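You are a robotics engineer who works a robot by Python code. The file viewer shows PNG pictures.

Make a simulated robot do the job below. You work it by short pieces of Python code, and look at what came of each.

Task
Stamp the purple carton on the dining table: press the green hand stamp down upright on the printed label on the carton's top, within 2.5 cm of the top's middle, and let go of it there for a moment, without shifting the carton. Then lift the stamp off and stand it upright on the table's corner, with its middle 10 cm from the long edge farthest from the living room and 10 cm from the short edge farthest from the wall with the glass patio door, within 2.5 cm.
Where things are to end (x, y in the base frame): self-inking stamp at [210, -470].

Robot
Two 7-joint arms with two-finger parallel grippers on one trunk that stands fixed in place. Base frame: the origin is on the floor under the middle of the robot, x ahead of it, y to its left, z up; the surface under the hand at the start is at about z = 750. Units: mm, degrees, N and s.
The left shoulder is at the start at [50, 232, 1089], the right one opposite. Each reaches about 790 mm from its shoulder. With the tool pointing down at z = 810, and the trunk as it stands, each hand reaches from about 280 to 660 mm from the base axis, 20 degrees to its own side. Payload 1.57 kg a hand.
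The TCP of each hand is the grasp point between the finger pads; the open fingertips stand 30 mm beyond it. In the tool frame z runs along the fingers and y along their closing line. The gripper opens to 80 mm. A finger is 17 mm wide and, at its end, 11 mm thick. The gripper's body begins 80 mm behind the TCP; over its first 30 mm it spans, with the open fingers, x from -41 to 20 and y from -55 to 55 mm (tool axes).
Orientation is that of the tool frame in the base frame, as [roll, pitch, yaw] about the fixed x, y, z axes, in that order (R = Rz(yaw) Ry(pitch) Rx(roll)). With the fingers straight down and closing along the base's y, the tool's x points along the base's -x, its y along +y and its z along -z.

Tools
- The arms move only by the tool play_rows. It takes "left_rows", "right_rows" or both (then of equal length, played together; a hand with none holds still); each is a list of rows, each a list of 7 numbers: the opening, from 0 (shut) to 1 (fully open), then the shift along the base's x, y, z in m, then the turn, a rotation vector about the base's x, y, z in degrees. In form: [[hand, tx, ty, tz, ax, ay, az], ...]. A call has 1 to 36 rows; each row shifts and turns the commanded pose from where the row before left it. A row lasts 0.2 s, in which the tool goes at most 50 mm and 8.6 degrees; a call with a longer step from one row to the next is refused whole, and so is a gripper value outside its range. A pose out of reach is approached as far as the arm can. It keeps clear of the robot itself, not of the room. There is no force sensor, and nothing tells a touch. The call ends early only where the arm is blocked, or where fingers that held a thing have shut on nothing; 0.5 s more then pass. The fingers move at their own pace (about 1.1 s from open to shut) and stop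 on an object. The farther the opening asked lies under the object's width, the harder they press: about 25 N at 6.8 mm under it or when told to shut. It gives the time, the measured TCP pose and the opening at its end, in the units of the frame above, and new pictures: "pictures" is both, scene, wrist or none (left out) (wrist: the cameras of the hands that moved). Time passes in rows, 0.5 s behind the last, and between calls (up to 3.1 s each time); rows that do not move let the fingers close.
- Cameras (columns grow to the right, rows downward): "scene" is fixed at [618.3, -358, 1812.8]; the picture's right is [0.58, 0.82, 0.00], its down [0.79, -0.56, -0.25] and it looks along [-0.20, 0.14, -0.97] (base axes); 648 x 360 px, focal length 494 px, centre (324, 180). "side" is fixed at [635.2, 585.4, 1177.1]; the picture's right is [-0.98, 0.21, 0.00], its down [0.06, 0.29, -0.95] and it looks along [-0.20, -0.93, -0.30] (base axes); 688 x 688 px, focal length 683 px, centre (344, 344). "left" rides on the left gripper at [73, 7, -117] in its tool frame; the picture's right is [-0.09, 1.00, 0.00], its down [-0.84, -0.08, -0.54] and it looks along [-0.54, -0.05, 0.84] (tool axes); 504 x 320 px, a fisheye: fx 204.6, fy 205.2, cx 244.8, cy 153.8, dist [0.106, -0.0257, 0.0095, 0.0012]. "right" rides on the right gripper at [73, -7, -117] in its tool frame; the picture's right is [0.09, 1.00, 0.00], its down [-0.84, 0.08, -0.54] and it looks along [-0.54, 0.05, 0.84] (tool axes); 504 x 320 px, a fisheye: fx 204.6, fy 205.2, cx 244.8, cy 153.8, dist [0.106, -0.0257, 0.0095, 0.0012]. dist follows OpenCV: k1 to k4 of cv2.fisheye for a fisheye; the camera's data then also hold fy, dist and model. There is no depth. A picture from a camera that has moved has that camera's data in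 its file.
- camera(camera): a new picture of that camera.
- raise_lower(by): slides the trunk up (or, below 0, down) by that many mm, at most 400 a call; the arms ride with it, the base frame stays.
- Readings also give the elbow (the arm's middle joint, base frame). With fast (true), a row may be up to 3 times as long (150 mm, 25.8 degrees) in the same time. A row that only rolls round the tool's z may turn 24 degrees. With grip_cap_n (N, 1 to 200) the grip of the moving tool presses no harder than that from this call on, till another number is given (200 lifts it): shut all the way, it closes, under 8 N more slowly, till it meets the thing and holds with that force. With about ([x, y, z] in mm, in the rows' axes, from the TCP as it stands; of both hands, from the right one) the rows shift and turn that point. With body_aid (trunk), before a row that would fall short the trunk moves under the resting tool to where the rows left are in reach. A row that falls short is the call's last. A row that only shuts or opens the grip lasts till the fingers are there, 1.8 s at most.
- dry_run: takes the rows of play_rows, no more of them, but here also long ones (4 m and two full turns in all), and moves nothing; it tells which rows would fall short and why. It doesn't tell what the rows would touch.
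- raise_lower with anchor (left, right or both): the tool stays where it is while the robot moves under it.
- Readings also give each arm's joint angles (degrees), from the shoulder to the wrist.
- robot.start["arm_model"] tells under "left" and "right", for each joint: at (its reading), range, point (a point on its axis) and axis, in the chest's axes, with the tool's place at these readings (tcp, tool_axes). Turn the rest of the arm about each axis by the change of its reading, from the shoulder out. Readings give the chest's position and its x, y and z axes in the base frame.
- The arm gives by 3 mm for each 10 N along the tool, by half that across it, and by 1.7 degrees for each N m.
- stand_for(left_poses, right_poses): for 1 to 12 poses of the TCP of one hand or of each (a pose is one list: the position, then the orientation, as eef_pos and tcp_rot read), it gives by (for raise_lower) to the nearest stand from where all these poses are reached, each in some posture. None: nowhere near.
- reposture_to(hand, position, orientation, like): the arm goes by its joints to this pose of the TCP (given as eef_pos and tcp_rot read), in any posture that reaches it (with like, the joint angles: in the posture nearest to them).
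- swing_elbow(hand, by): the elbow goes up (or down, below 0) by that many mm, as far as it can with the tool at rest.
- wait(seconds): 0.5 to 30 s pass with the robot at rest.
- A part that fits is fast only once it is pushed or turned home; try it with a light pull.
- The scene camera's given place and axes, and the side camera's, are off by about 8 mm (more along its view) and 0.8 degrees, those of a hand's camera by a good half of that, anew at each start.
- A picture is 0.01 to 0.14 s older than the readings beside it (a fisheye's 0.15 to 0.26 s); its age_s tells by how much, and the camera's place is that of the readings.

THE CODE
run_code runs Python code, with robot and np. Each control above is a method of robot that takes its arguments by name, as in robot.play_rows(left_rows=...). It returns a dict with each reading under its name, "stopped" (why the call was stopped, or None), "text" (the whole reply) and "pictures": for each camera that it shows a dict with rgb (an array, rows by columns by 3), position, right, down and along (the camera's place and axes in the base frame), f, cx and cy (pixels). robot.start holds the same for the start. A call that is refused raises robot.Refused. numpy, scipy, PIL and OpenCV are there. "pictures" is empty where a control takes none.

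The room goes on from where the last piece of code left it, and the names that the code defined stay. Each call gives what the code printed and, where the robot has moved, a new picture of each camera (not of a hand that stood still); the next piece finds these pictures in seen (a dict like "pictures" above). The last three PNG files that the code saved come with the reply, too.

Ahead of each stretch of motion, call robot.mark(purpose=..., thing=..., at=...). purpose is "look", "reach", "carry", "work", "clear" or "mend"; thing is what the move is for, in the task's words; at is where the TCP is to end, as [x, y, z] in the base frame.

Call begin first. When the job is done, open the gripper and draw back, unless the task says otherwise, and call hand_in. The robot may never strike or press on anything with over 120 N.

Request:
begin()

```text
The code runs in /workdir/runs/start0.
time_s: 0.0
left_eef_pos: [407.6, -52.3, 1126.0]
left_tcp_rot: [-180.0, 0.0, -179.9]
left_opening: 80.1
left_joint angles: [118.2, -3.9, -79.2, 61.0, 111.7, -110.2, 71.6]
left_elbow: [304.0, 192.6, 1230.1]
right_eef_pos: [301.8, -380.3, 1043.6]
right_tcp_rot: [-180.0, 0.1, 180.0]
right_opening: 80.0
right_joint angles: [8.7, 109.0, 14.3, 117.3, -62.2, 100.8, -149.1]
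right_elbow: [51.9, -510.6, 1190.0]
trunk travel left (down, up): [-257.0, 185.0]
chest position: [-0.9, -0.0, 1089.7]
chest axes: [[1.0, 0.0, 0.0], [0.0, 1.0, 0.0], [0.0, 0.0, 1.0]]
at 0 s; pictures: scene, right, left, side
```

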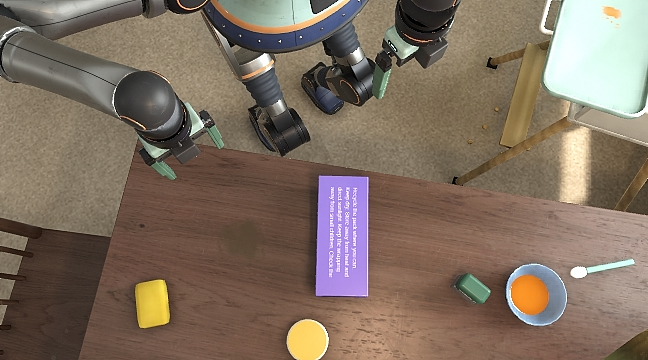

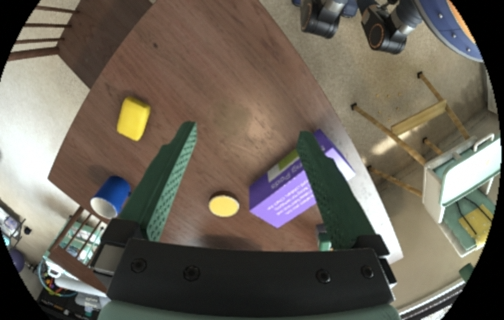

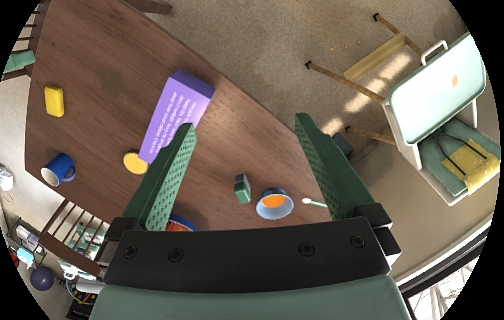

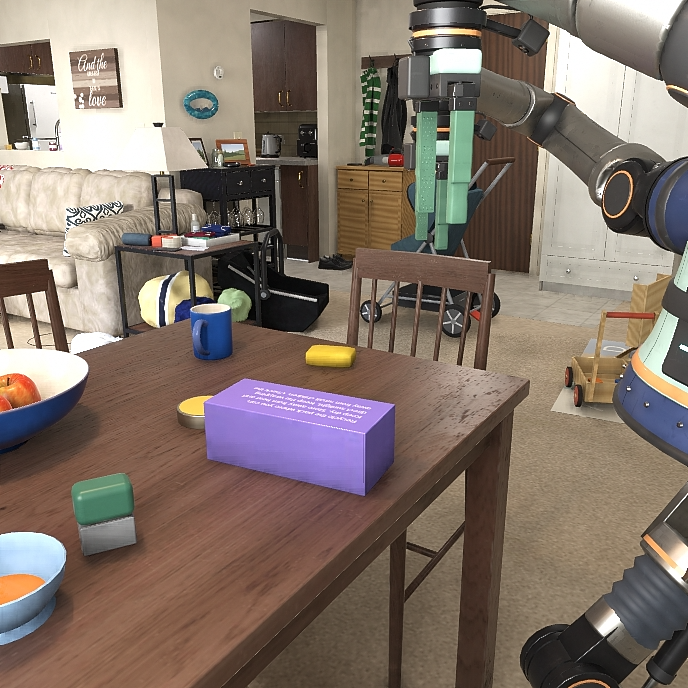

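```python
import cv2, json
from PIL import Image
S=robot.start
print(S.keys())
for k,v in S.items():
    if k not in('pictures',): print(k, v)
P=S['pictures']
for k,v in P.items():
    print(k,{a:b for a,b in v.items() if a!='rgb'}, v['rgb'].shape)
def crop(pic,box,s,name,grid=False):
    im=Image.fromarray(np.asarray(pic['rgb']).astype(np.uint8)).crop(box)
    im=im.resize((im.width*s,im.height*s),Image.BICUBIC); im.save(name)
crop(P['scene'],(0,0,648,360),3,'scene.png')
crop(P['side'],(0,300,560,688),3,'side.png')
```

```text
dict_keys(['stopped', 'text', 'time_s', 'left_eef_pos', 'left_tcp_rot', 'left_opening', 'left_joint angles', 'left_elbow', 'right_eef_pos', 'right_tcp_rot', 'right_opening', 'right_joint angles', 'right_elbow', 'trunk travel left (down, up)', 'chest position', 'chest axes', 'pictures', 'arm_model'])
stopped None
text time_s: 0.0
left_eef_pos: [407.6, -52.3, 1126.0]
left_tcp_rot: [-180.0, 0.0, -179.9]
left_opening: 80.1
left_joint angles: [118.2, -3.9, -79.2, 61.0, 111.7, -110.2, 71.6]
left_elbow: [304.0, 192.6, 1230.1]
right_eef_pos: [301.8, -380.3, 1043.6]
right_tcp_rot: [-180.0, 0.1, 180.0]
right_opening: 80.0
right_joint angles: [8.7, 109.0, 14.3, 117.3, -62.2, 100.8, -149.1]
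right_elbow: [51.9, -510.6, 1190.0]
trunk travel left (down, up): [-257.0, 185.0]
chest position: [-0.9, -0.0, 1089.7]
chest axes: [[1.0, 0.0, 0.0], [0.0, 1.0, 0.0], [0.0, 0.0, 1.0]]
time_s 0.0
left_eef_pos [407.6, -52.3, 1126.0]
left_tcp_rot [-180.0, 0.0, -179.9]
left_opening 80.1
left_joint angles [118.2, -3.9, -79.2, 61.0, 111.7, -110.2, 71.6]
left_elbow [304.0, 192.6, 1230.1]
right_eef_pos [301.8, -380.3, 1043.6]
right_tcp_rot [-180.0, 0.1, 180.0]
right_opening 80.0
right_joint angles [8.7, 109.0, 14.3, 117.3, -62.2, 100.8, -149.1]
right_elbow [51.9, -510.6, 1190.0]
trunk travel left (down, up) [-257.0, 185.0]
chest position [-0.9, -0.0, 1089.7]
chest axes [[1.0, 0.0, 0.0], [0.0, 1.0, 0.0], [0.0, 0.0, 1.0]]
arm_model {'left': {'at': [118.22, -3.88, -79.16, 60.96, 111.73, -110.23, 71.6], 'range': [[-66.0, 170.0], [-23.0, 147.0], [-147.0, 147.0], [2.0, 144.0], [-164.0, 164.0], [-115.0, 115.0], [-172.0, 172.0]], 'point': [[50.0, 167.7, 0.0], [50.0, 232.1, 0.0], [127.7, 226.1, 41.7], [306.0, 192.5, 141.6], [349.9, 119.7, 180.1], [407.6, -52.7, 247.3], [407.6, -52.7, 192.3]], 'axis': [[0.0, -1.0, 0.0], [-0.4728, 0.0, 0.8812], [-0.8792, 0.0677, -0.4717], [0.4531, -0.1877, -0.8715], [-0.2978, 0.8896, -0.3464], [-0.9483, -0.3174, 0.0001], [-0.0001, 0.0007, 1.0]], 'slides': [False, False, False, False, False, False, False], 'tcp': [407.6, -52.8, 37.3], 'tool_axes': [[-1.0, -0.0018, -0.0001], [-0.0018, 1.0, -0.0007], [0.0001, -0.0007, -1.0]]}, 'right': {'at': [8.69, 108.96, 14.26, 117.26, -62.22, 100.8, -149.14], 'range': [[-66.0, 170.0], [-23.0, 147.0], [-147.0, 147.0], [2.0, 144.0], [-164.0, 164.0], [-115.0, 115.0], [-172.0, 172.0]], 'point': [[50.0, -167.7, 0.0], [50.0, -232.1, 0.0], [45.7, -315.6, 28.4], [54.0, -509.0, 102.1], [138.5, -479.1, 128.4], [301.8, -381.4, 164.8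], [301.8, -381.4, 109.8]], 'axis': [[0.0, -1.0, 0.0], [-0.9885, 0.0, -0.151], [-0.0491, -0.9458, 0.3211], [-0.3819, 0.3149, 0.8689], [0.8429, 0.5043, 0.1877], [-0.5134, 0.8582, -0.0002], [0.0004, 0.0, -1.0]], 'slides': [False, False, False, False, False, False, False], 'tcp': [301.9, -381.4, -45.2], 'tool_axes': [[-1.0, -0.0005, -0.0004], [-0.0005, 1.0, 0.0], [0.0004, 0.0, -1.0]]}}
scene {'position': array([ 618.3, -358. , 1812.8]), 'right': array([0.5774, 0.8164, 0.    ]), 'down': array([ 0.7906, -0.5592, -0.2497]), 'along': array([-0.2038,  0.1442, -0.9683]), 'f': 494.5, 'cx': 324.0, 'cy': 180.0, 'age_s': 0.12} (360, 648, 3)
right {'position': array([ 227.7, -389.6, 1160.4]), 'right': array([-0.0928,  0.9957, -0.0011]), 'down': array([0.8366, 0.0786, 0.5422]), 'along': array([ 0.54  ,  0.0494, -0.8403]), 'f': 204.6, 'cx': 244.8, 'cy': 153.8, 'fy': 205.2, 'dist': array([ 0.106 , -0.0257,  0.0095,  0.0012]), 'model': 'fisheye', 'age_s': 0.233} (320, 504, 3)
left {'position': array([ 334.6,  -46.5, 1243.5]), 'right': array([ 0.0902,  0.9959, -0.0022]), 'down': array([ 0.8371, -0.0746,  0.5419]), 'along': array([ 0.5396, -0.0508, -0.8404]), 'f': 204.6, 'cx': 244.8, 'cy': 153.8, 'fy': 205.2, 'dist': array([ 0.106 , -0.0257,  0.0095,  0.0012]), 'model': 'fisheye', 'age_s': 0.21} (320, 504, 3)
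side {'position': array([ 635.2,  585.4, 1177.1]), 'right': array([-0.9777,  0.21  ,  0.    ]), 'down': array([ 0.0627,  0.2919, -0.9544]), 'along': array([-0.2004, -0.9331, -0.2985]), 'f': 682.8, 'cx': 344.0, 'cy': 344.0, 'age_s': 0.104} (688, 688, 3)
at 0 s; pictures: scene.png, side.png
```

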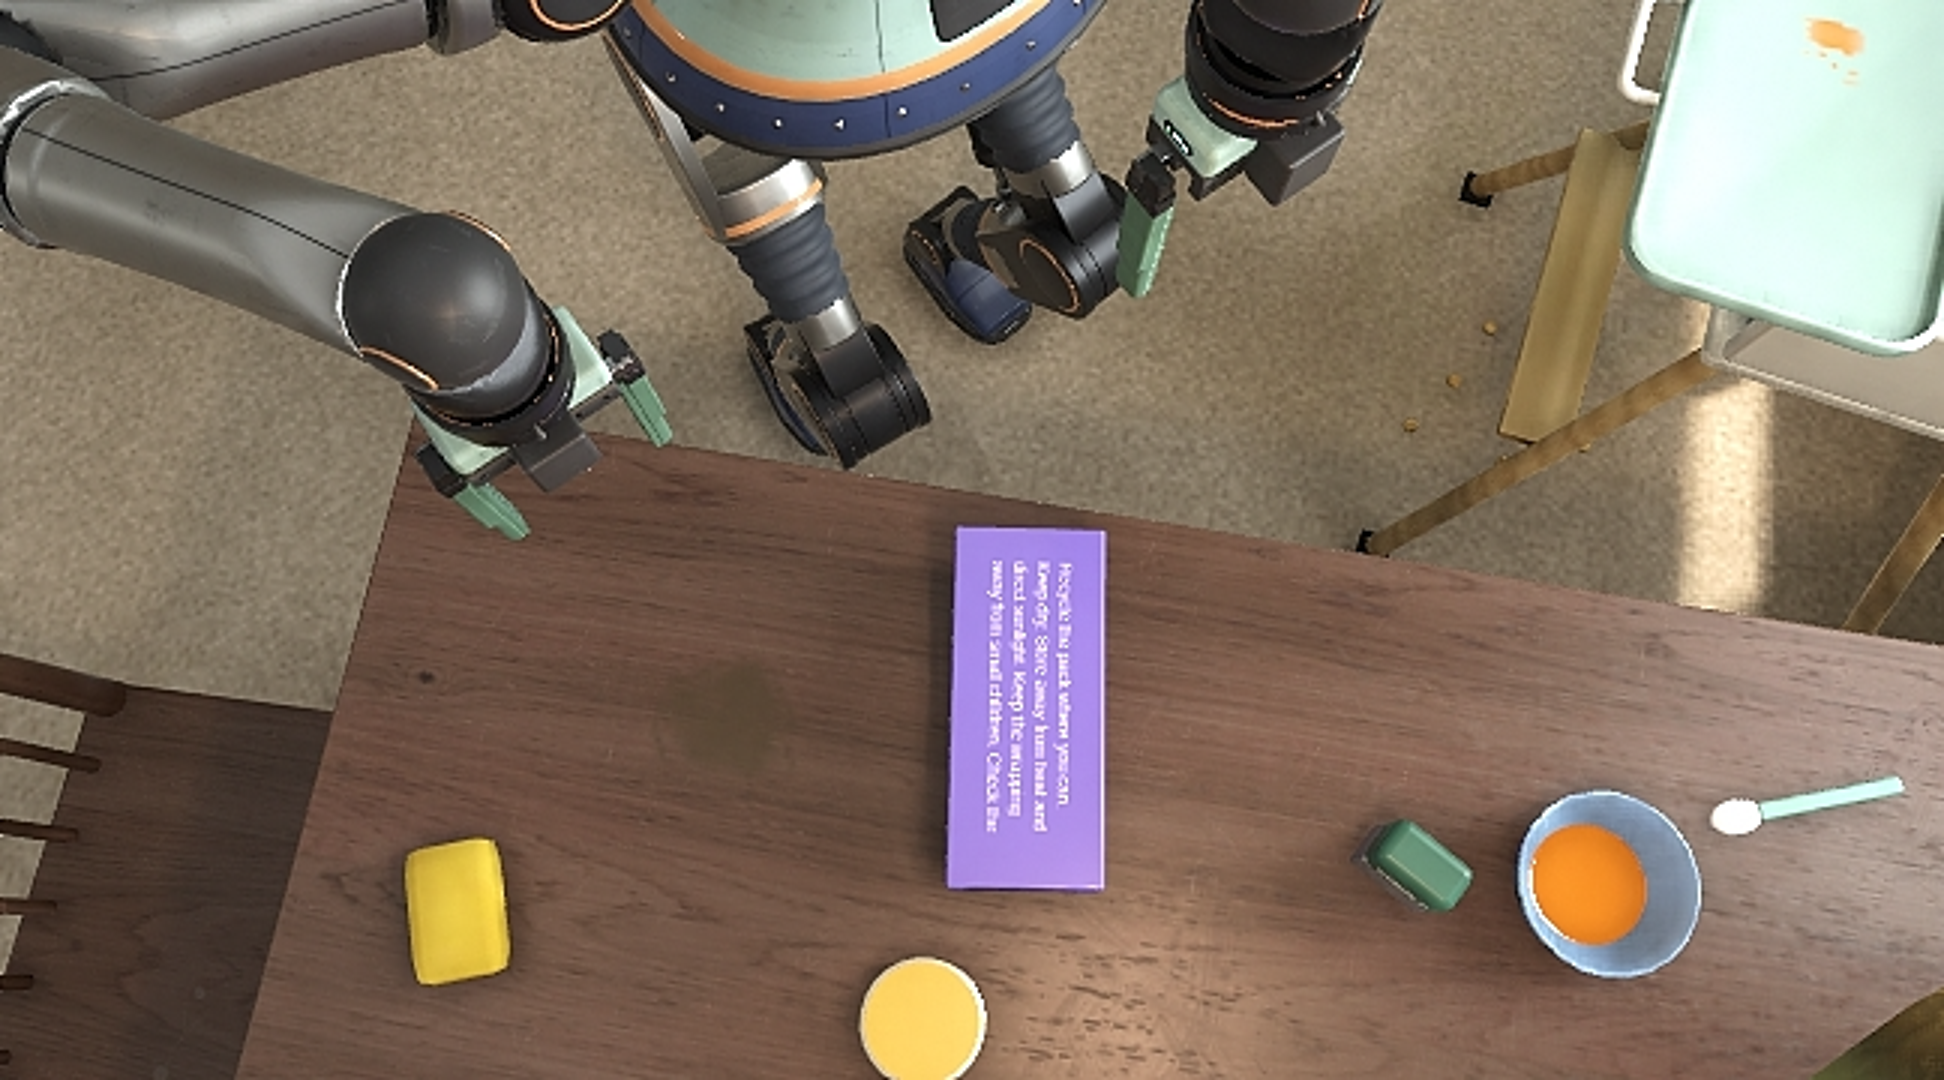

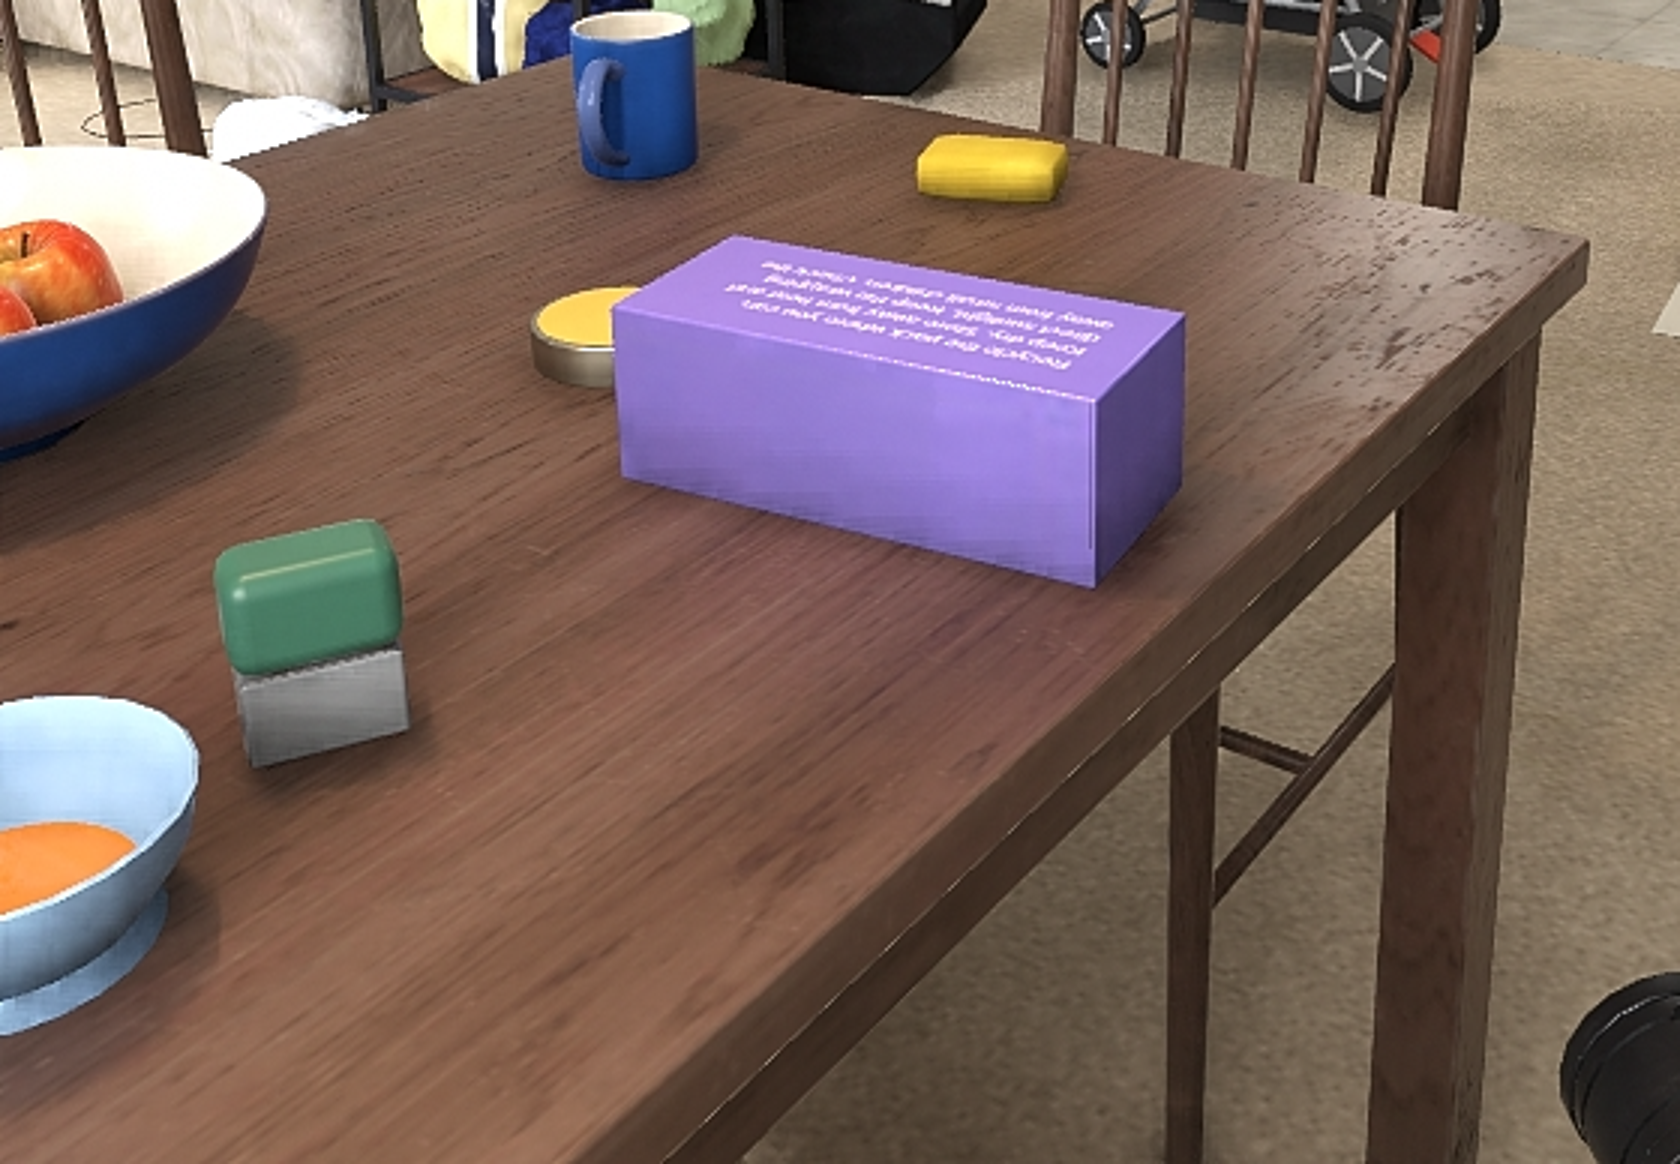

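```python
from scipy.spatial.transform import Rotation as Rot
def ray(pic,u,v):
    if pic.get('model')=='fisheye':
        K=np.array([[pic['f'],0,pic['cx']],[0,pic['fy'],pic['cy']],[0,0,1]])
        xd=(u-pic['cx'])/pic['f']; yd=(v-pic['cy'])/pic['fy']; td=np.hypot(xd,yd); k=pic['dist']; t=td
        for _ in range(30):
            f=t*(1+k[0]*t**2+k[1]*t**4+k[2]*t**6+k[3]*t**8)-td
            t-=f/(1+3*k[0]*t**2+5*k[1]*t**4+7*k[2]*t**6+9*k[3]*t**8)
        c=np.array([xd/td*np.sin(t),yd/td*np.sin(t),np.cos(t)]) if td>1e-9 else np.array([0,0,1.])
    else:
        c=np.array([(u-pic['cx'])/pic['f'],(v-pic['cy'])/pic['f'],1])
    d=c[0]*np.array(pic['right'])+c[1]*np.array(pic['down'])+c[2]*np.array(pic['along'])
    return np.array(pic['position'],float),d/np.linalg.norm(d)
def proj(pic,p):
    d=np.array(p,float)-pic['position']; c=np.array([d@pic['right'],d@pic['down'],d@pic['along']])
    if pic.get('model')=='fisheye':
        r=np.hypot(c[0],c[1]); t=np.arctan2(r,c[2]); k=pic['dist']
        td=t*(1+k[0]*t**2+k[1]*t**4+k[2]*t**6+k[3]*t**8)
        return np.array([pic['cx']+pic['f']*td*c[0]/r,pic['cy']+pic['fy']*td*c[1]/r])
    return np.array([pic['cx']+pic['f']*c[0]/c[2],pic['cy']+pic['f']*c[1]/c[2]])
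def onz(pic,u,v,z):
    o,d=ray(pic,u,v); return o+d*(z-o[2])/d[2]
def tri(*obs):
    A=np.zeros((3,3));b=np.zeros(3);R=[]
    for pic,u,v in obs:
        o,d=ray(pic,u,v); M=np.eye(3)-np.outer(d,d);A+=M;b+=M@o;R.append((o,M))
    p=np.linalg.solve(A,b)
    return p.round(1),[round(float(np.linalg.norm(M@(p-o))),1) for o,M in R]
np.set_printoptions(suppress=True,precision=2)
sc,sd=P['scene'],P['side']
# carton top corners
for n,(a,b) in dict(nearR=((958,527),(1184,312)),nearL=((1106,531),(1095,401)),farL=((1104,889),(613,307)),farR=((948,887),(733,237))).items():
    print(n,tri((sc,a[0]/3,a[1]/3),(sd,b[0]/3,300+b[1]/3)))
print('corner',tri((sc,414/3,420/3),(sd,1589/3,300+240/3)), onz(sc,414/3,420/3,750), onz(sd,1589/3,380,750))
print('stamp top',tri((sc,1425/3,864/3),(sd,305/3,300+545/3)))
for uv in [(1096,587),(622,476),(1181,483),(252,767),(409,730)]:
    print(onz(sd,uv[0]/3,300+uv[1]/3,750))
crop(P['scene'],(440,260,520,320),16,'a.png')
crop(P['side'],(55,460,155,570),10,'b.png')
crop(P['left'],(100,40,340,240),6,'c.png')
```

```text
nearR (array([ 397.3, -214.3,  833.9]), [1.9, 1.9])
nearL (array([ 457.6, -133.4,  833.9]), [2.3, 2.3])
farL (array([ 645. , -276.6,  832.9]), [5.3, 5.3])
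farR (array([ 586.2, -357.6,  831.8]), [5.1, 5.1])
corner (array([  63. , -489.7,  739.7]), [6.0, 6.0]) [  74.7  -489.88  750.  ] [  68.36 -468.34  750.  ]
stamp top (array([754.1, -96.4, 824.8]), [4.4, 4.4])
[ 453.63 -135.53  750.  ]
[ 640.62 -276.77  750.  ]
[ 394.15 -216.78  750.  ]
[772.69 -77.55 750.  ]
[720.5  -89.34 750.  ]
at 0 s; pictures: a.png, b.png, c.png
```

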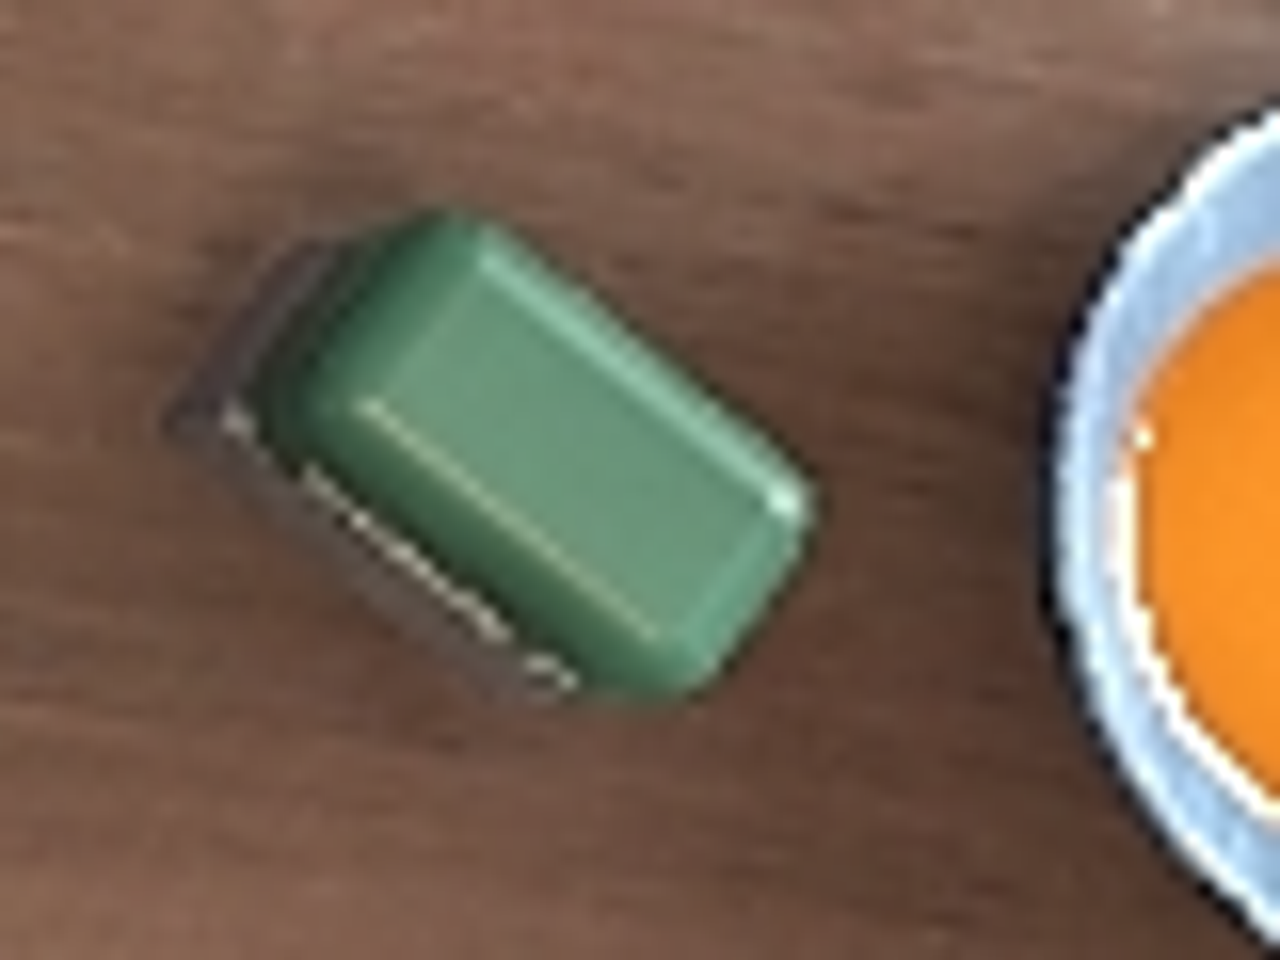

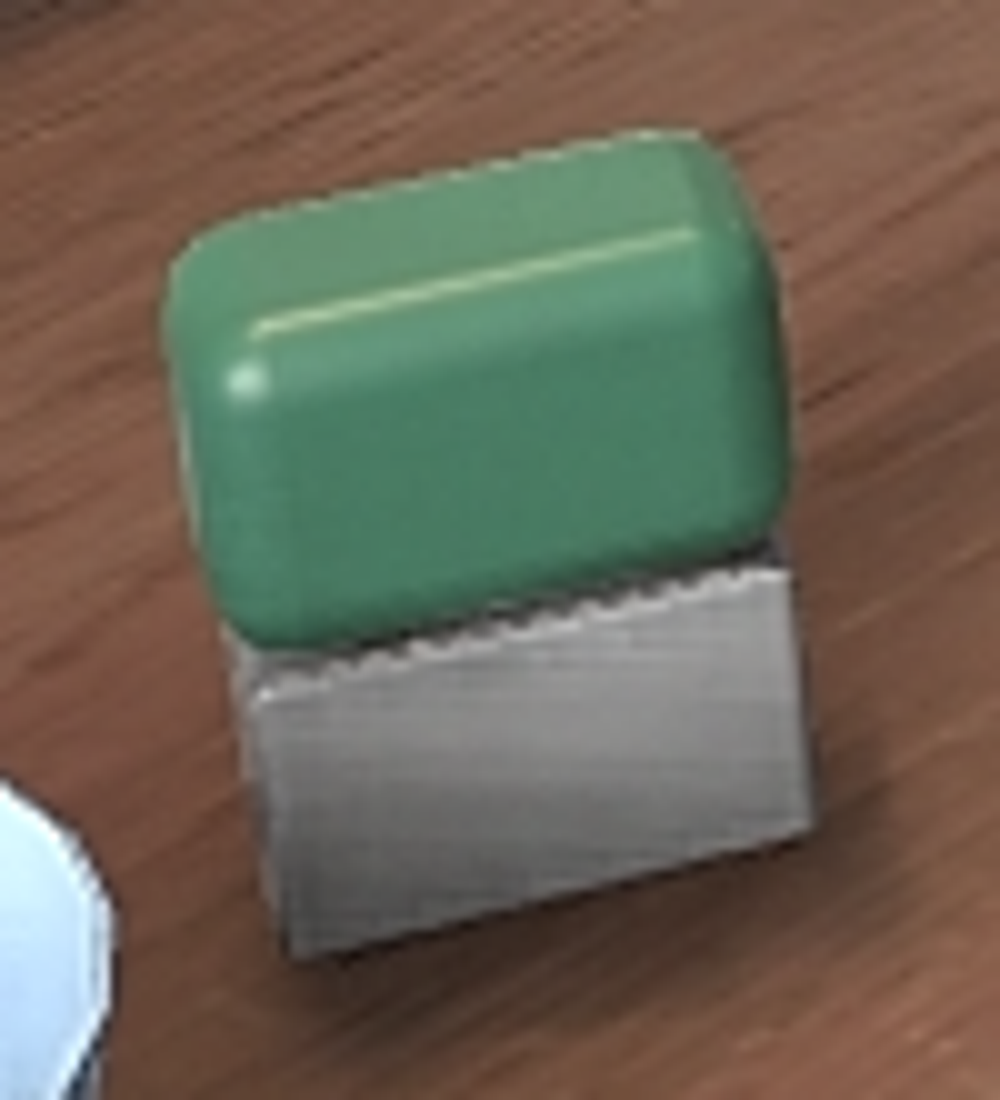

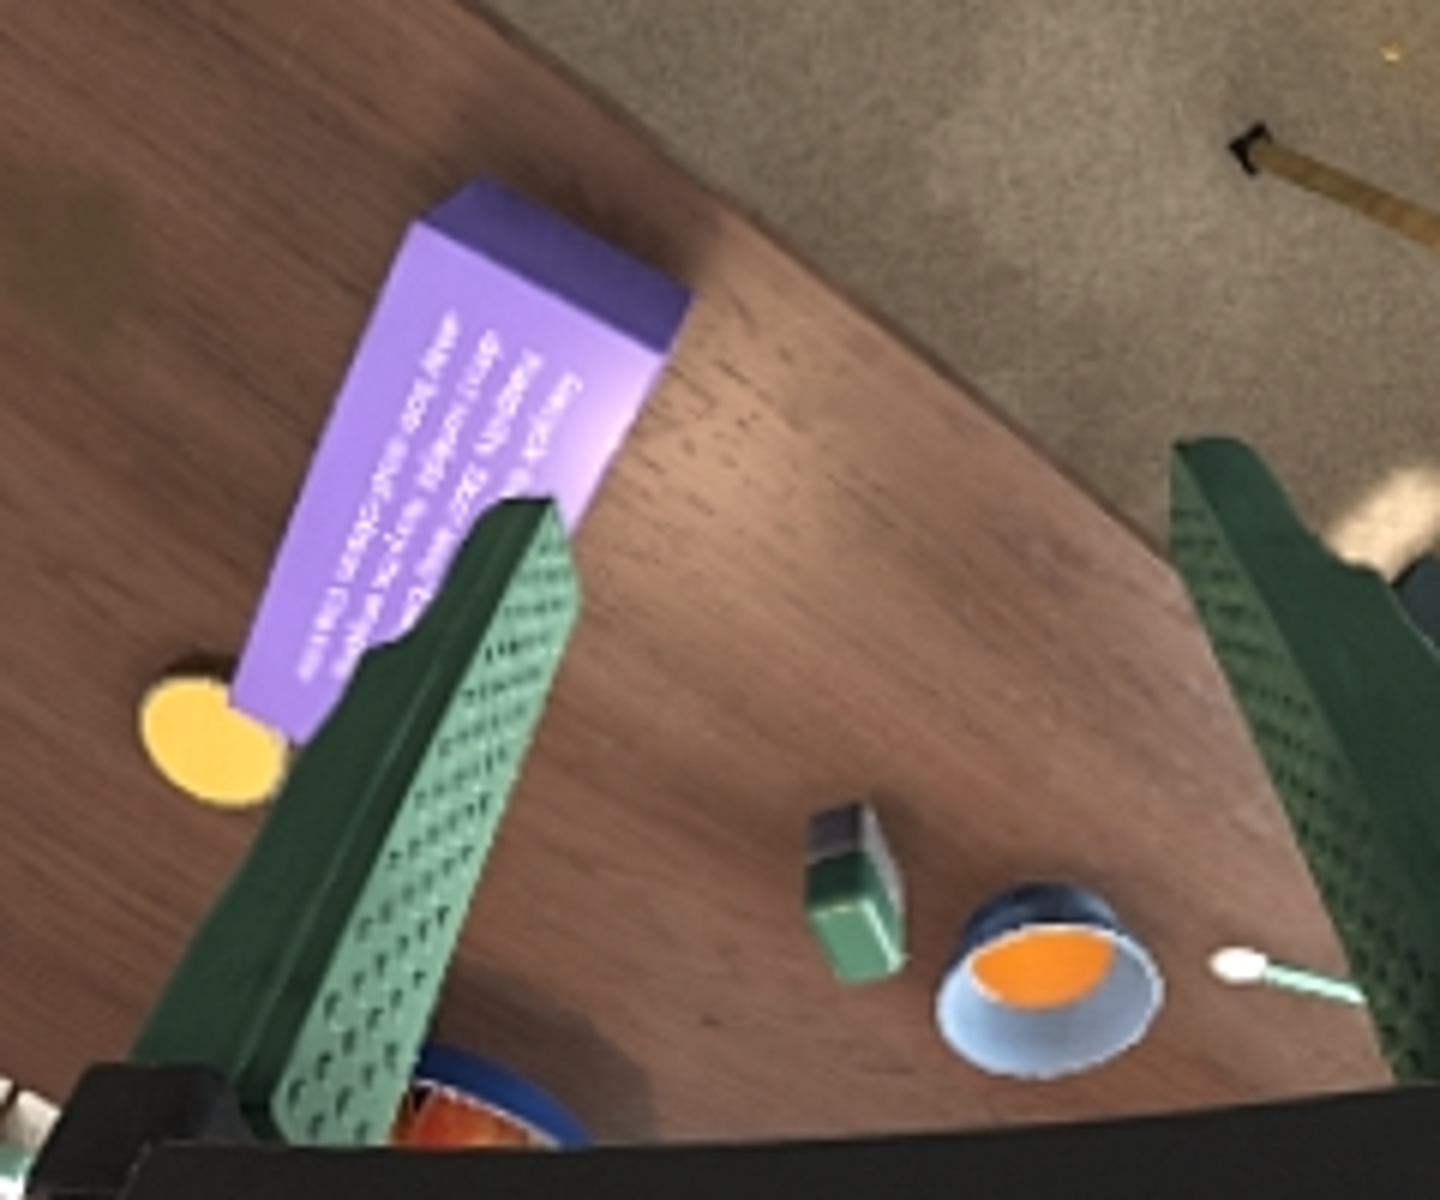

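```python
crop(P['right'],(30,0,410,260),5,'a.png')
crop(P['side'],(390,60,510,270),7,'b.png')
crop(P['scene'],(120,30,420,190),6,'c.png')
```

```text
at 0 s; pictures: a.png, b.png, c.png
```

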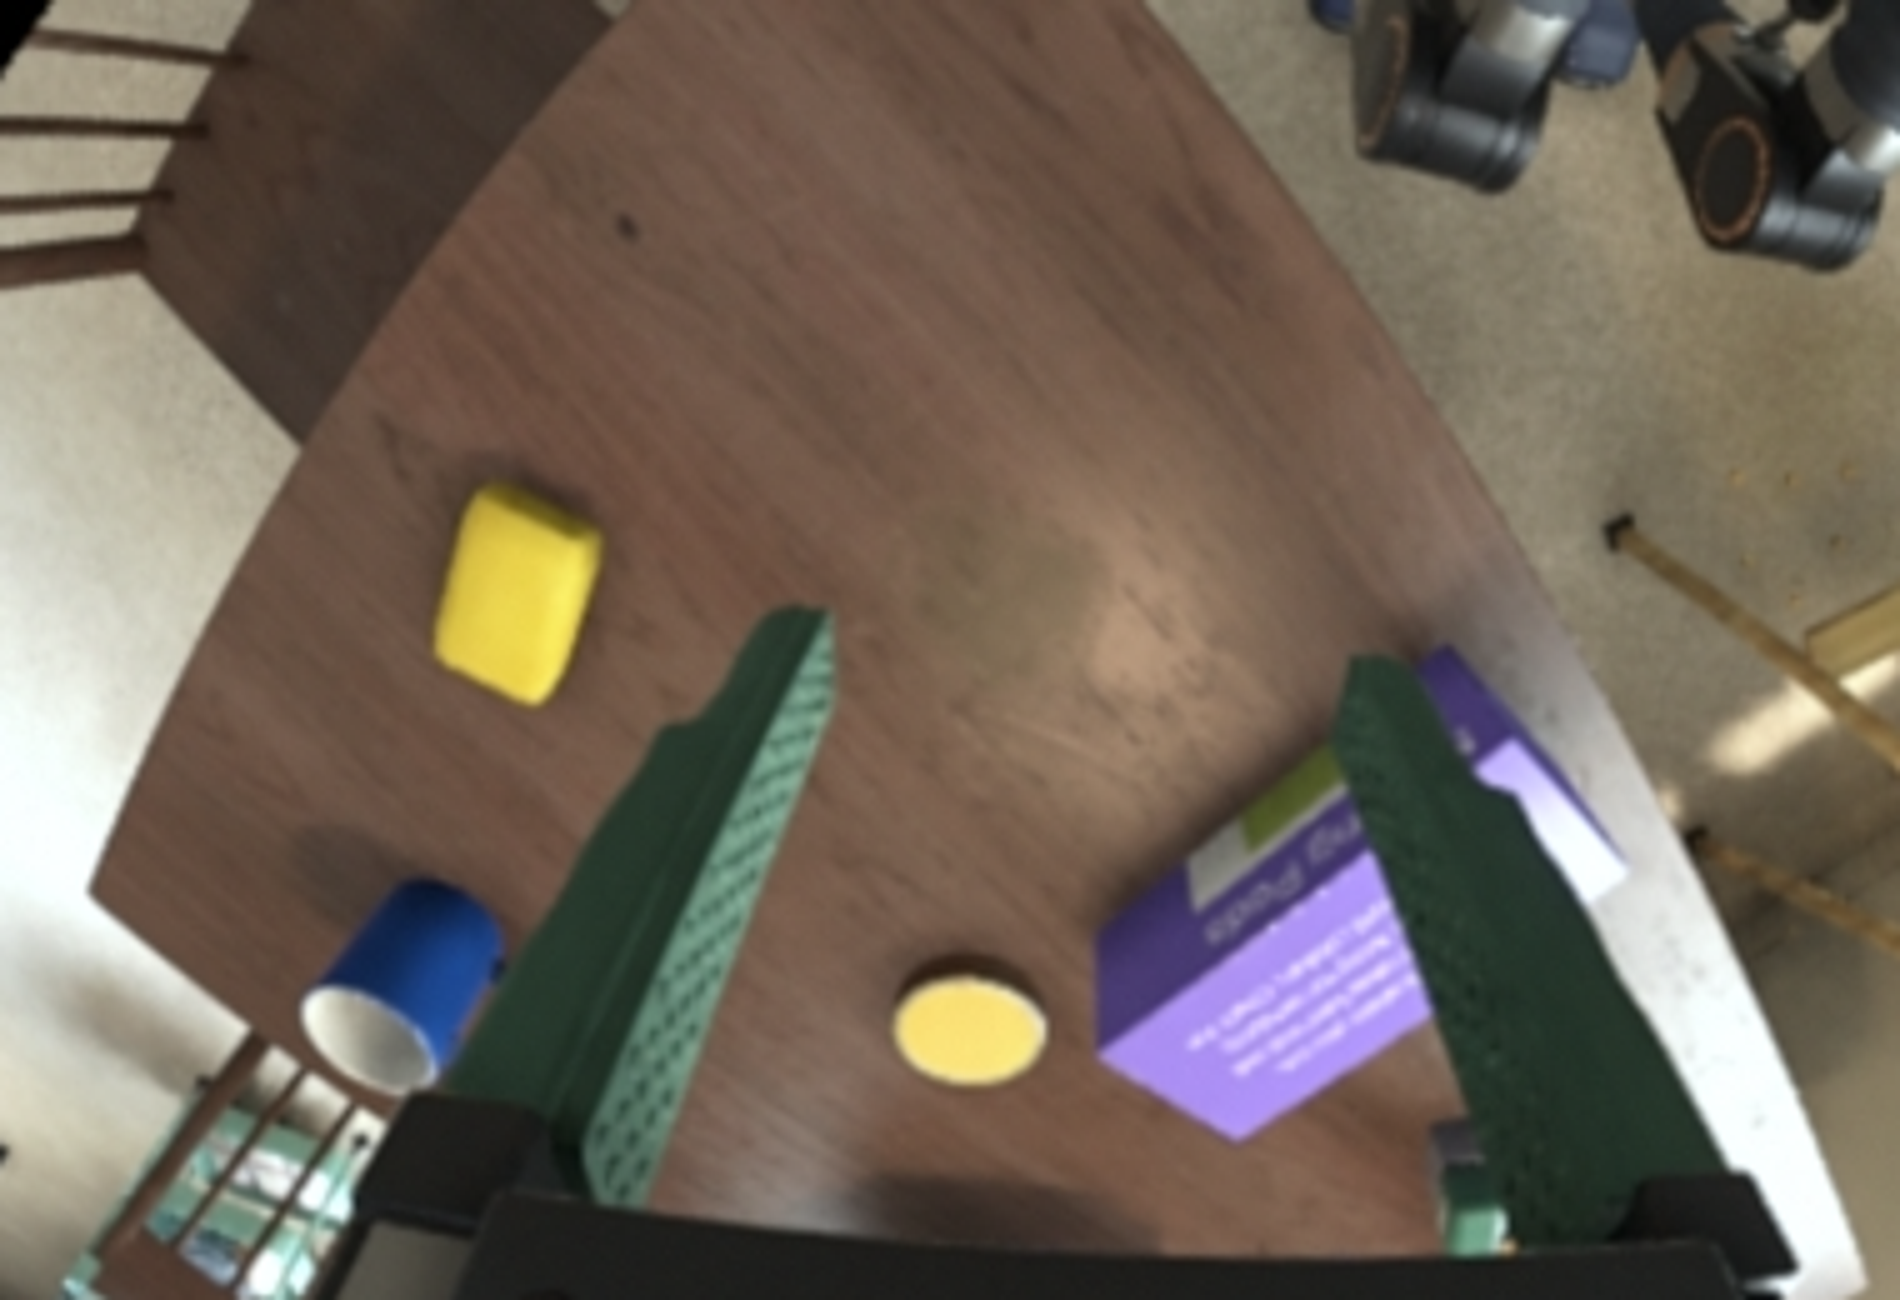

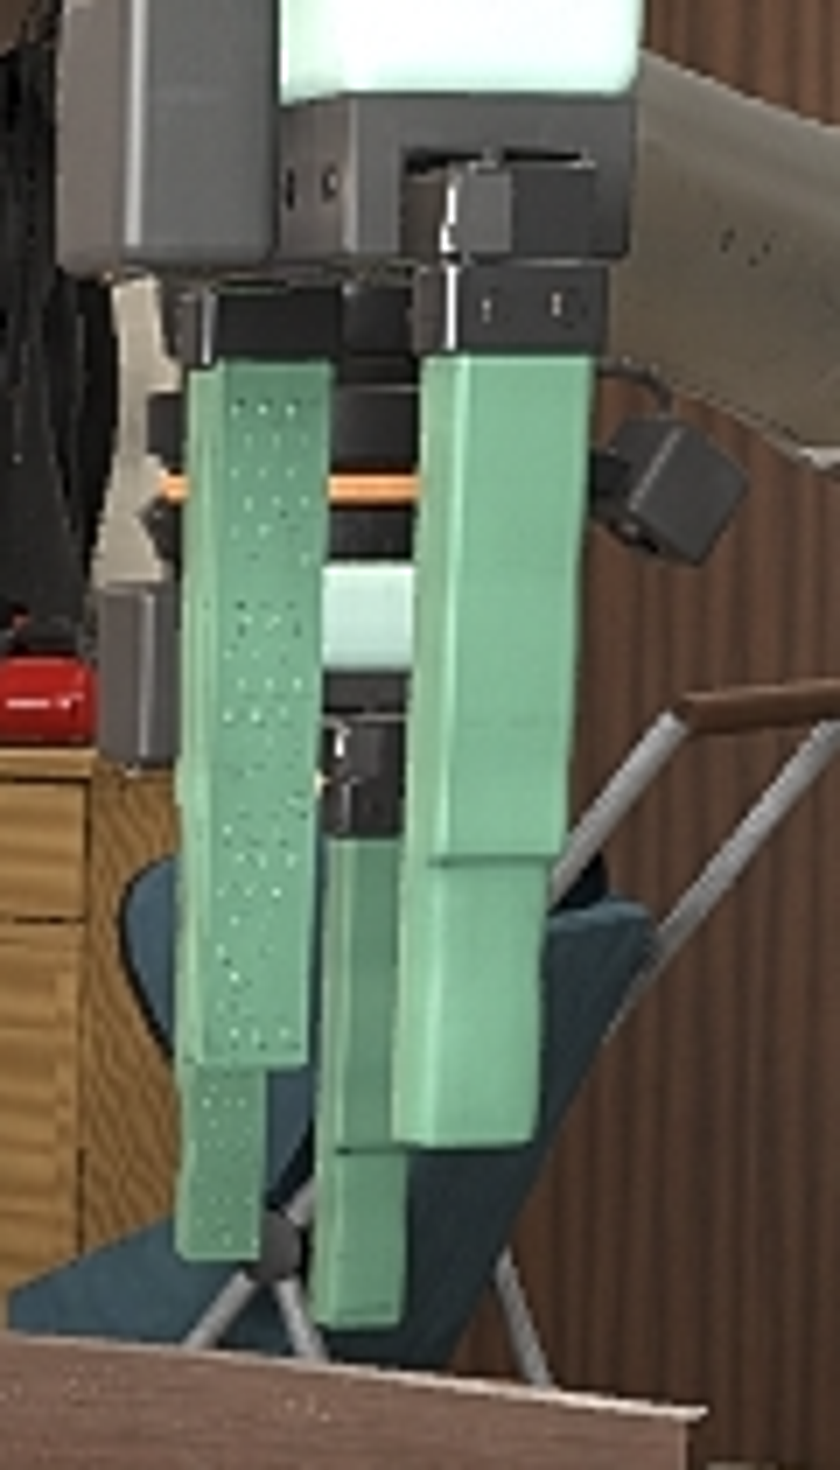

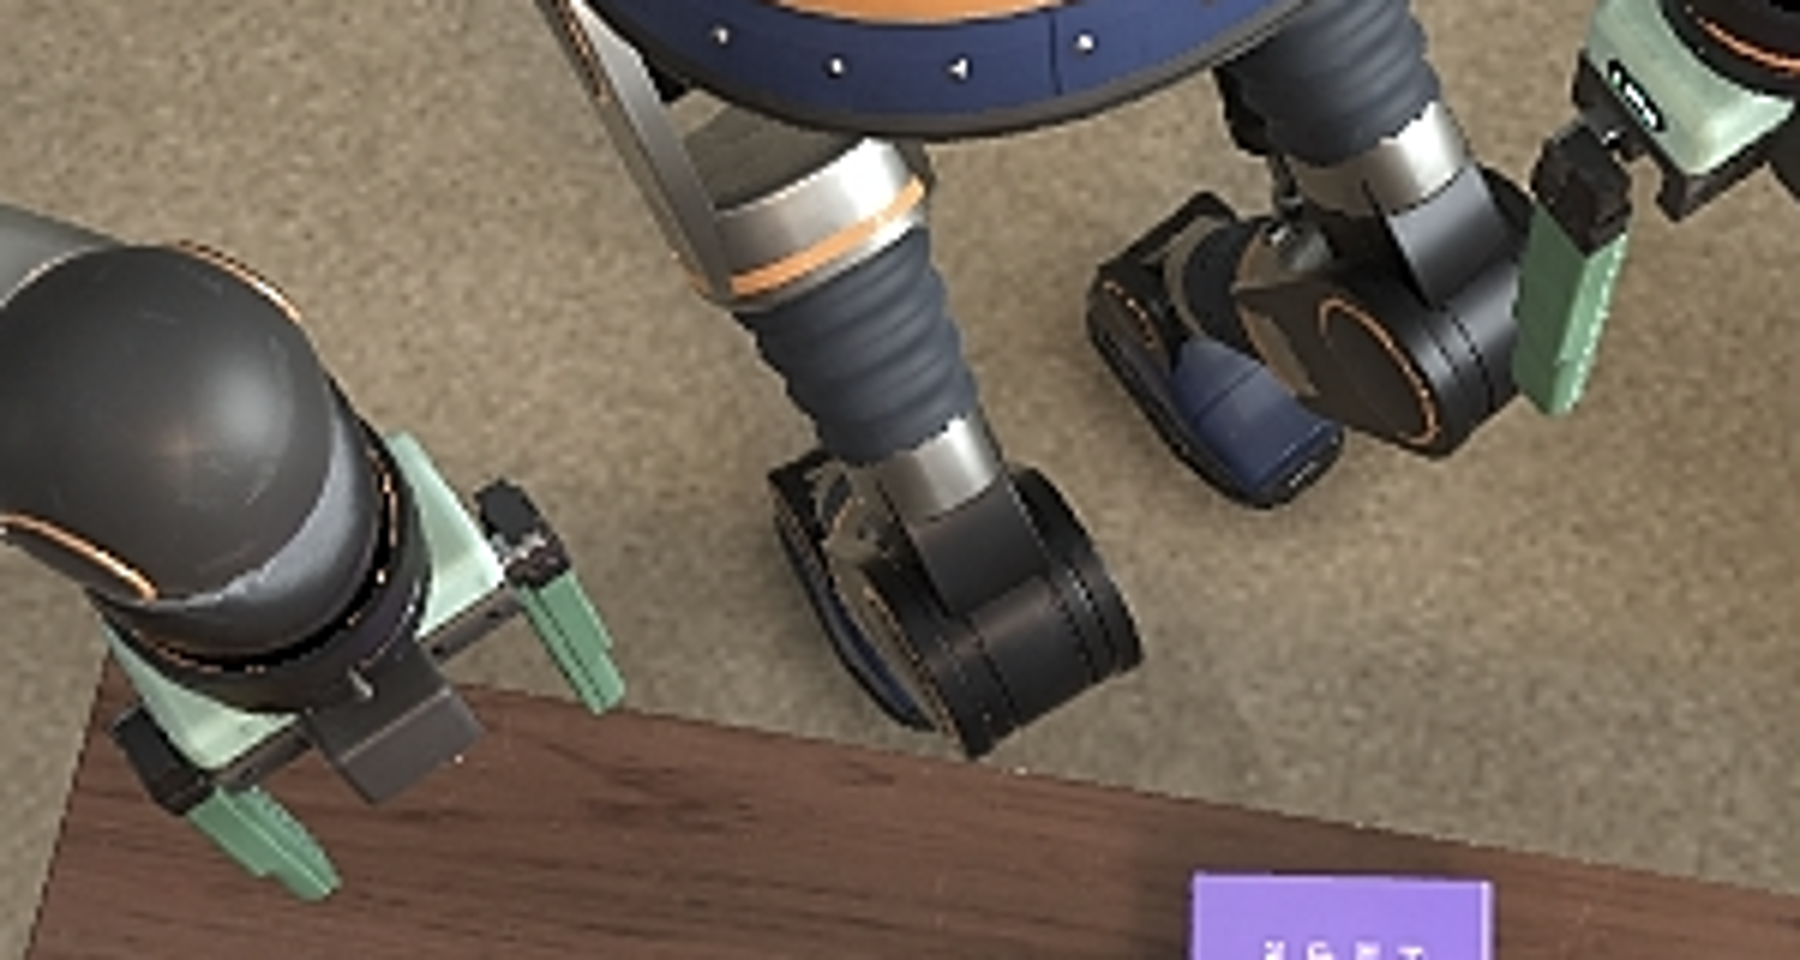

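```python
from scipy.optimize import least_squares
def RT(rpy): return Rot.from_euler('xyz',rpy,degrees=True).as_matrix()
def corr(pic,e):
    B=np.array([pic['right'],pic['down'],pic['along']]).T
    U,_,Vt=np.linalg.svd(B);B=U@Vt
    B2=B@Rot.from_rotvec(np.radians(e[3:6])).as_matrix()
    q=dict(pic);q['position']=np.array(pic['position'])+B@e[:3];q['right'],q['down'],q['along']=B2.T
    return q
OBS=[]  # (camname,pic,uv,pointfun,sigma)
def add(cam,pic,off,s,uv,fn,sig=0.6): OBS.append((cam,pic,np.array(off)+np.array(uv)/s,fn,sig))
def box(name,a,b,c):
    def f(X):
        x,y,yaw,L,W,H=X[name];t=np.radians(yaw)
        return np.array([x+a*L/2*np.cos(t)-b*W/2*np.sin(t),y+a*L/2*np.sin(t)+b*W/2*np.cos(t),X['z'][0]+c*H])
    return f
def free(n): return lambda X:X[n]
def tab(n): return lambda X:np.r_[X[n],X['z']]
def tool(r,h,p):
    q=np.array(r[h+'_eef_pos'])+RT(r[h+'_tcp_rot'])@np.array(p,float); return lambda X:q
C=lambda a,b,c:box('carton',a,b,c); ST=lambda a,b,c:box('stamp',a,b,c)
for uv,fn in [((957,527),C(-1,-1,1)),((1106,531),C(-1,1,1)),((1104,888),C(1,1,1)),((948,886),C(1,-1,1)),((923,1020),free('tin')),((427,677),tab('knot'))]: add('scene',sc,(0,0),3,uv,fn)
for uv,fn in [((1184,312),C(-1,-1,1)),((1095,401),C(-1,1,1)),((613,307),C(1,1,1)),((733,237),C(1,-1,1)),((1096,587),C(-1,1,0)),((622,476),C(1,1,0)),((1181,483),C(-1,-1,0)),((1589,240),tab('corner'))]: add('side',sd,(0,300),3,uv,fn)
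for uv,fn in [((417,223),C(-1,-1,1)),((667,355),C(-1,1,1)),((230,705),C(1,-1,1)),((483,178),C(-1,-1,0)),((694,296),C(-1,1,0)),((215,740),free('tin')),((813,817),ST(-1,-1,0)),((866,799),ST(-1,1,0)),((857,935),ST(0,0,1))]: add('left',P['left'],(100,40),6,uv,fn)
for uv,fn in [((1513,740),C(-1,-1,1)),((1629,871),C(-1,1,1)),((1100,1054),C(1,-1,1)),((1238,1141),C(1,1,1)),((1445,645),C(-1,-1,0)),((1098,932),C(1,-1,0)),((970,1030),free('tin')),((627,227),tab('knot')),((1432,1128),ST(-1,-1,0))]: add('right',P['right'],(30,0),5,uv,fn)
for uv,fn in [((293,962),ST(1,1,0)),((817,826),ST(-1,1,0)),((460,222),ST(0,0,1))]: add('side',sd,(55,460),10,uv,fn)
for uv,fn in [((160,425),ST(-1,-1,0)),((300,240),ST(-1,1,0)),((572,455),ST(0,0,1))]: add('scene',sc,(440,260),16,uv,fn)
# fingertips
for uv,fn in [((255,1064),tool(S,'left',(0,-40,30))),((471,1145),tool(S,'left',(0,51,30))),((221,1259),tool(S,'right',(0,-40,30))),((362,1326),tool(S,'right',(0,51,30)))]: add('side',sd,(390,60),7,uv,fn,0.9)
for uv,fn in [((327,890),tool(S,'right',(-8.5,-45.5,30))),((613,705),tool(S,'right',(-8.5,45.5,30))),((1565,410),tool(S,'left',(-8.5,-45.5,30)))]: add('scene',sc,(120,30),6,uv,fn,0.9)
for uv,fn in [((829,612),tool(S,'right',(8.5,-40,30))),((1353,657),tool(S,'right',(8.5,40,30)))]: add('right',P['right'],(30,0),5,uv,fn,1.2)
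for uv,fn in [((553,499),tool(S,'left',(8.5,-40,30))),((1175,443),tool(S,'left',(8.5,40,30)))]: add('left',P['left'],(100,40),6,uv,fn,1.2)
X0=dict(scene=np.zeros(6),side=np.zeros(6),left=np.zeros(6),right=np.zeros(6),z=np.array([750.]),carton=np.array([521,-245,-37,236,100,83.]),stamp=np.array([752,-98,13,54,34,75.]),tin=np.array([650,-430,775.]),knot=np.array([250,-580.]),corner=np.array([70,-485.]))
EXTRA=[]
def solve(X0,verbose=True):
    keys=list(X0);sz=[len(X0[k]) for k in keys];ix=np.cumsum([0]+sz)
    un=lambda v:{k:v[ix[i]:ix[i+1]] for i,k in enumerate(keys)}
    def res(v):
        X=un(v);r=[];cache={}
        for cam,pic,uv,fn,sig in OBS:
            if id(pic) not in cache: cache[id(pic)]=corr(pic,X[cam])
            r+=list((proj(cache[id(pic)],fn(X))-uv)/sig)
        for c,k in(('scene',1),('side',1),('left',.55),('right',.55)): r+=list(X[c]/(k*np.array([5,5,9,.5,.5,.5])))
        r.append((X['z'][0]-750)/4)
        for f in EXTRA: r+=list(f(X))
        return np.array(r)
    o=least_squares(res,np.concatenate([X0[k] for k in keys]),loss='soft_l1',f_scale=2)
    X=un(o.x);sd_=un(np.sqrt(np.diag(np.linalg.pinv(o.jac.T@o.jac))))
    if verbose:
        for k in keys: print(k,X[k],'+-',sd_[k])
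        print([(OBS[i][0],i,(o.fun[2*i:2*i+2]*OBS[i][4]).round(1).tolist()) for i in range(len(OBS)) if np.hypot(*o.fun[2*i:2*i+2])>1.5])
    return X
X=solve(X0)
scc=corr(sc,X['scene']);sdc=corr(sd,X['side']);zt=X['z'][0]
e1=[onz(scc,u/3,v/3,zt) for u,v in[(700,449),(1940,645)]];e2=[onz(scc,u/3,v/3,zt) for u,v in[(405,455),(236,1078)]]
print(e1,e2)
d1=(e1[1]-e1[0])[:2];d1/=np.linalg.norm(d1);d2=(e2[1]-e2[0])[:2];d2/=np.linalg.norm(d2)
t=np.linalg.solve(np.array([d1,-d2]).T,(e2[0]-e1[0])[:2]);cn=e1[0][:2]+t[0]*d1
print(cn,d1,d2,cn+100*d1+100*d2)
print('bowl',onz(scc,1609/3,884/3,810),onz(scc,1519/3,884/3,810))
```

```text
scene [ 3.18 -2.04 23.57  0.04  0.4   0.25] +- [3.31 3.44 3.07 0.23 0.22 0.16]
side [-1.7   0.31 -5.97 -0.15 -0.25  0.07] +- [2.11 2.01 3.91 0.13 0.14 0.13]
left [ 1.    1.6   0.39 -0.26  0.14  0.09] +- [1.06 0.97 1.81 0.17 0.19 0.18]
right [ 0.42 -2.57  3.56  0.17 -0.08 -0.13] +- [0.99 0.91 1.52 0.17 0.18 0.18]
z [751.89] +- [1.58]
carton [ 525.41 -235.81  -36.87  231.82   97.96   82.34] +- [1.04 0.98 0.2  1.04 0.71 0.7 ]
stamp [756.37 -89.08  14.91  53.81  29.94  72.41] +- [1.98 1.58 1.2  0.83 1.35 0.93]
tin [ 648.   -408.    770.11] +- [1.86 1.59 2.74]
knot [ 256.83 -560.15] +- [1.46 1.83]
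corner [  82.05 -453.9 ] +- [3.12 4.44]
[('left', 22, [0.0, 1.5]), ('right', 28, [-0.3, 1.0]), ('right', 31, [-0.3, -0.9])]
[array([ 226.72, -311.94,  751.89]), array([862.63, 326.97, 751.89])] [array([ 105.26, -490.14,  751.89]), array([ 414.72, -797.94,  751.89])]
[  77.17 -462.2 ] [0.71 0.71] [ 0.71 -0.71] [ 218.62 -461.84]
bowl [836.31   2.5  810.  ] [802.41 -44.85 810.  ]
at 0 s; pictures: none, as the robot has not moved
```

```python
def Rtool(yaw,tilt,flip=False):
    R0=np.diag([-1.,1,-1])
    if flip: R0=R0@np.diag([-1.,-1,1])
    return Rot.from_euler('z',yaw,degrees=True).as_matrix()@Rot.from_euler('y',-tilt,degrees=True).as_matrix()@R0
def rpy(R): return Rot.from_matrix(R).as_euler('xyz',degrees=True).round(2).tolist()
def fk(h,q,chest=(-0.9,0,1089.7)):
    m=S['arm_model'][h];R=np.eye(3);t=np.zeros(3);pts=[]
    for i in range(7):
        p=np.array(m['point'][i]);a=np.array(m['axis'][i]);a/=np.linalg.norm(a)
        pts.append(R@p+t+chest)
        Ri=Rot.from_rotvec(a*np.radians(q[i]-m['at'][i])).as_matrix()
        t=t+R@(p-Ri@p);R=R@Ri
    return R@np.array(m['tcp'])+t+chest,R@np.array(m['tool_axes']).T,np.array(pts)
m=S['arm_model']['right'];pp=np.array(m['point']);print(np.linalg.norm(pp[3]-pp[1]),np.linalg.norm(pp[5]-pp[3]))
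for h in('right','left'):
  for tilt in(30,40,45,50,55,60,70):
    for flip in(False,True):
        pose=[756,-89,810]+rpy(Rtool(14,tilt,flip))
        try:
            r=robot.stand_for(**{h+'_poses':[pose]});print(h,tilt,flip,r['text'].replace('\n',' | '))
        except Exception as e: print(h,tilt,flip,e)
```

```text
295.1508427905975 285.6884491889723
right 30 False by: None
right 30 True by: None
right 40 False by: None
right 40 True by: None
right 45 False by: None
right 45 True by: None
right 50 False by: None
right 50 True by: None
right 55 False by: -100.0
right 55 True by: -100.0
right 60 False by: -100.0
right 60 True by: -100.0
right 70 False by: -200.0
right 70 True by: -200.0
left 30 False by: None
left 30 True by: None
left 40 False by: None
left 40 True by: None
left 45 False by: None
left 45 True by: None
left 50 False by: None
left 50 True by: None
left 55 False by: None
left 55 True by: None
left 60 False by: None
left 60 True by: None
left 70 False by: None
left 70 True by: None
at 0 s; pictures: scene, side
```

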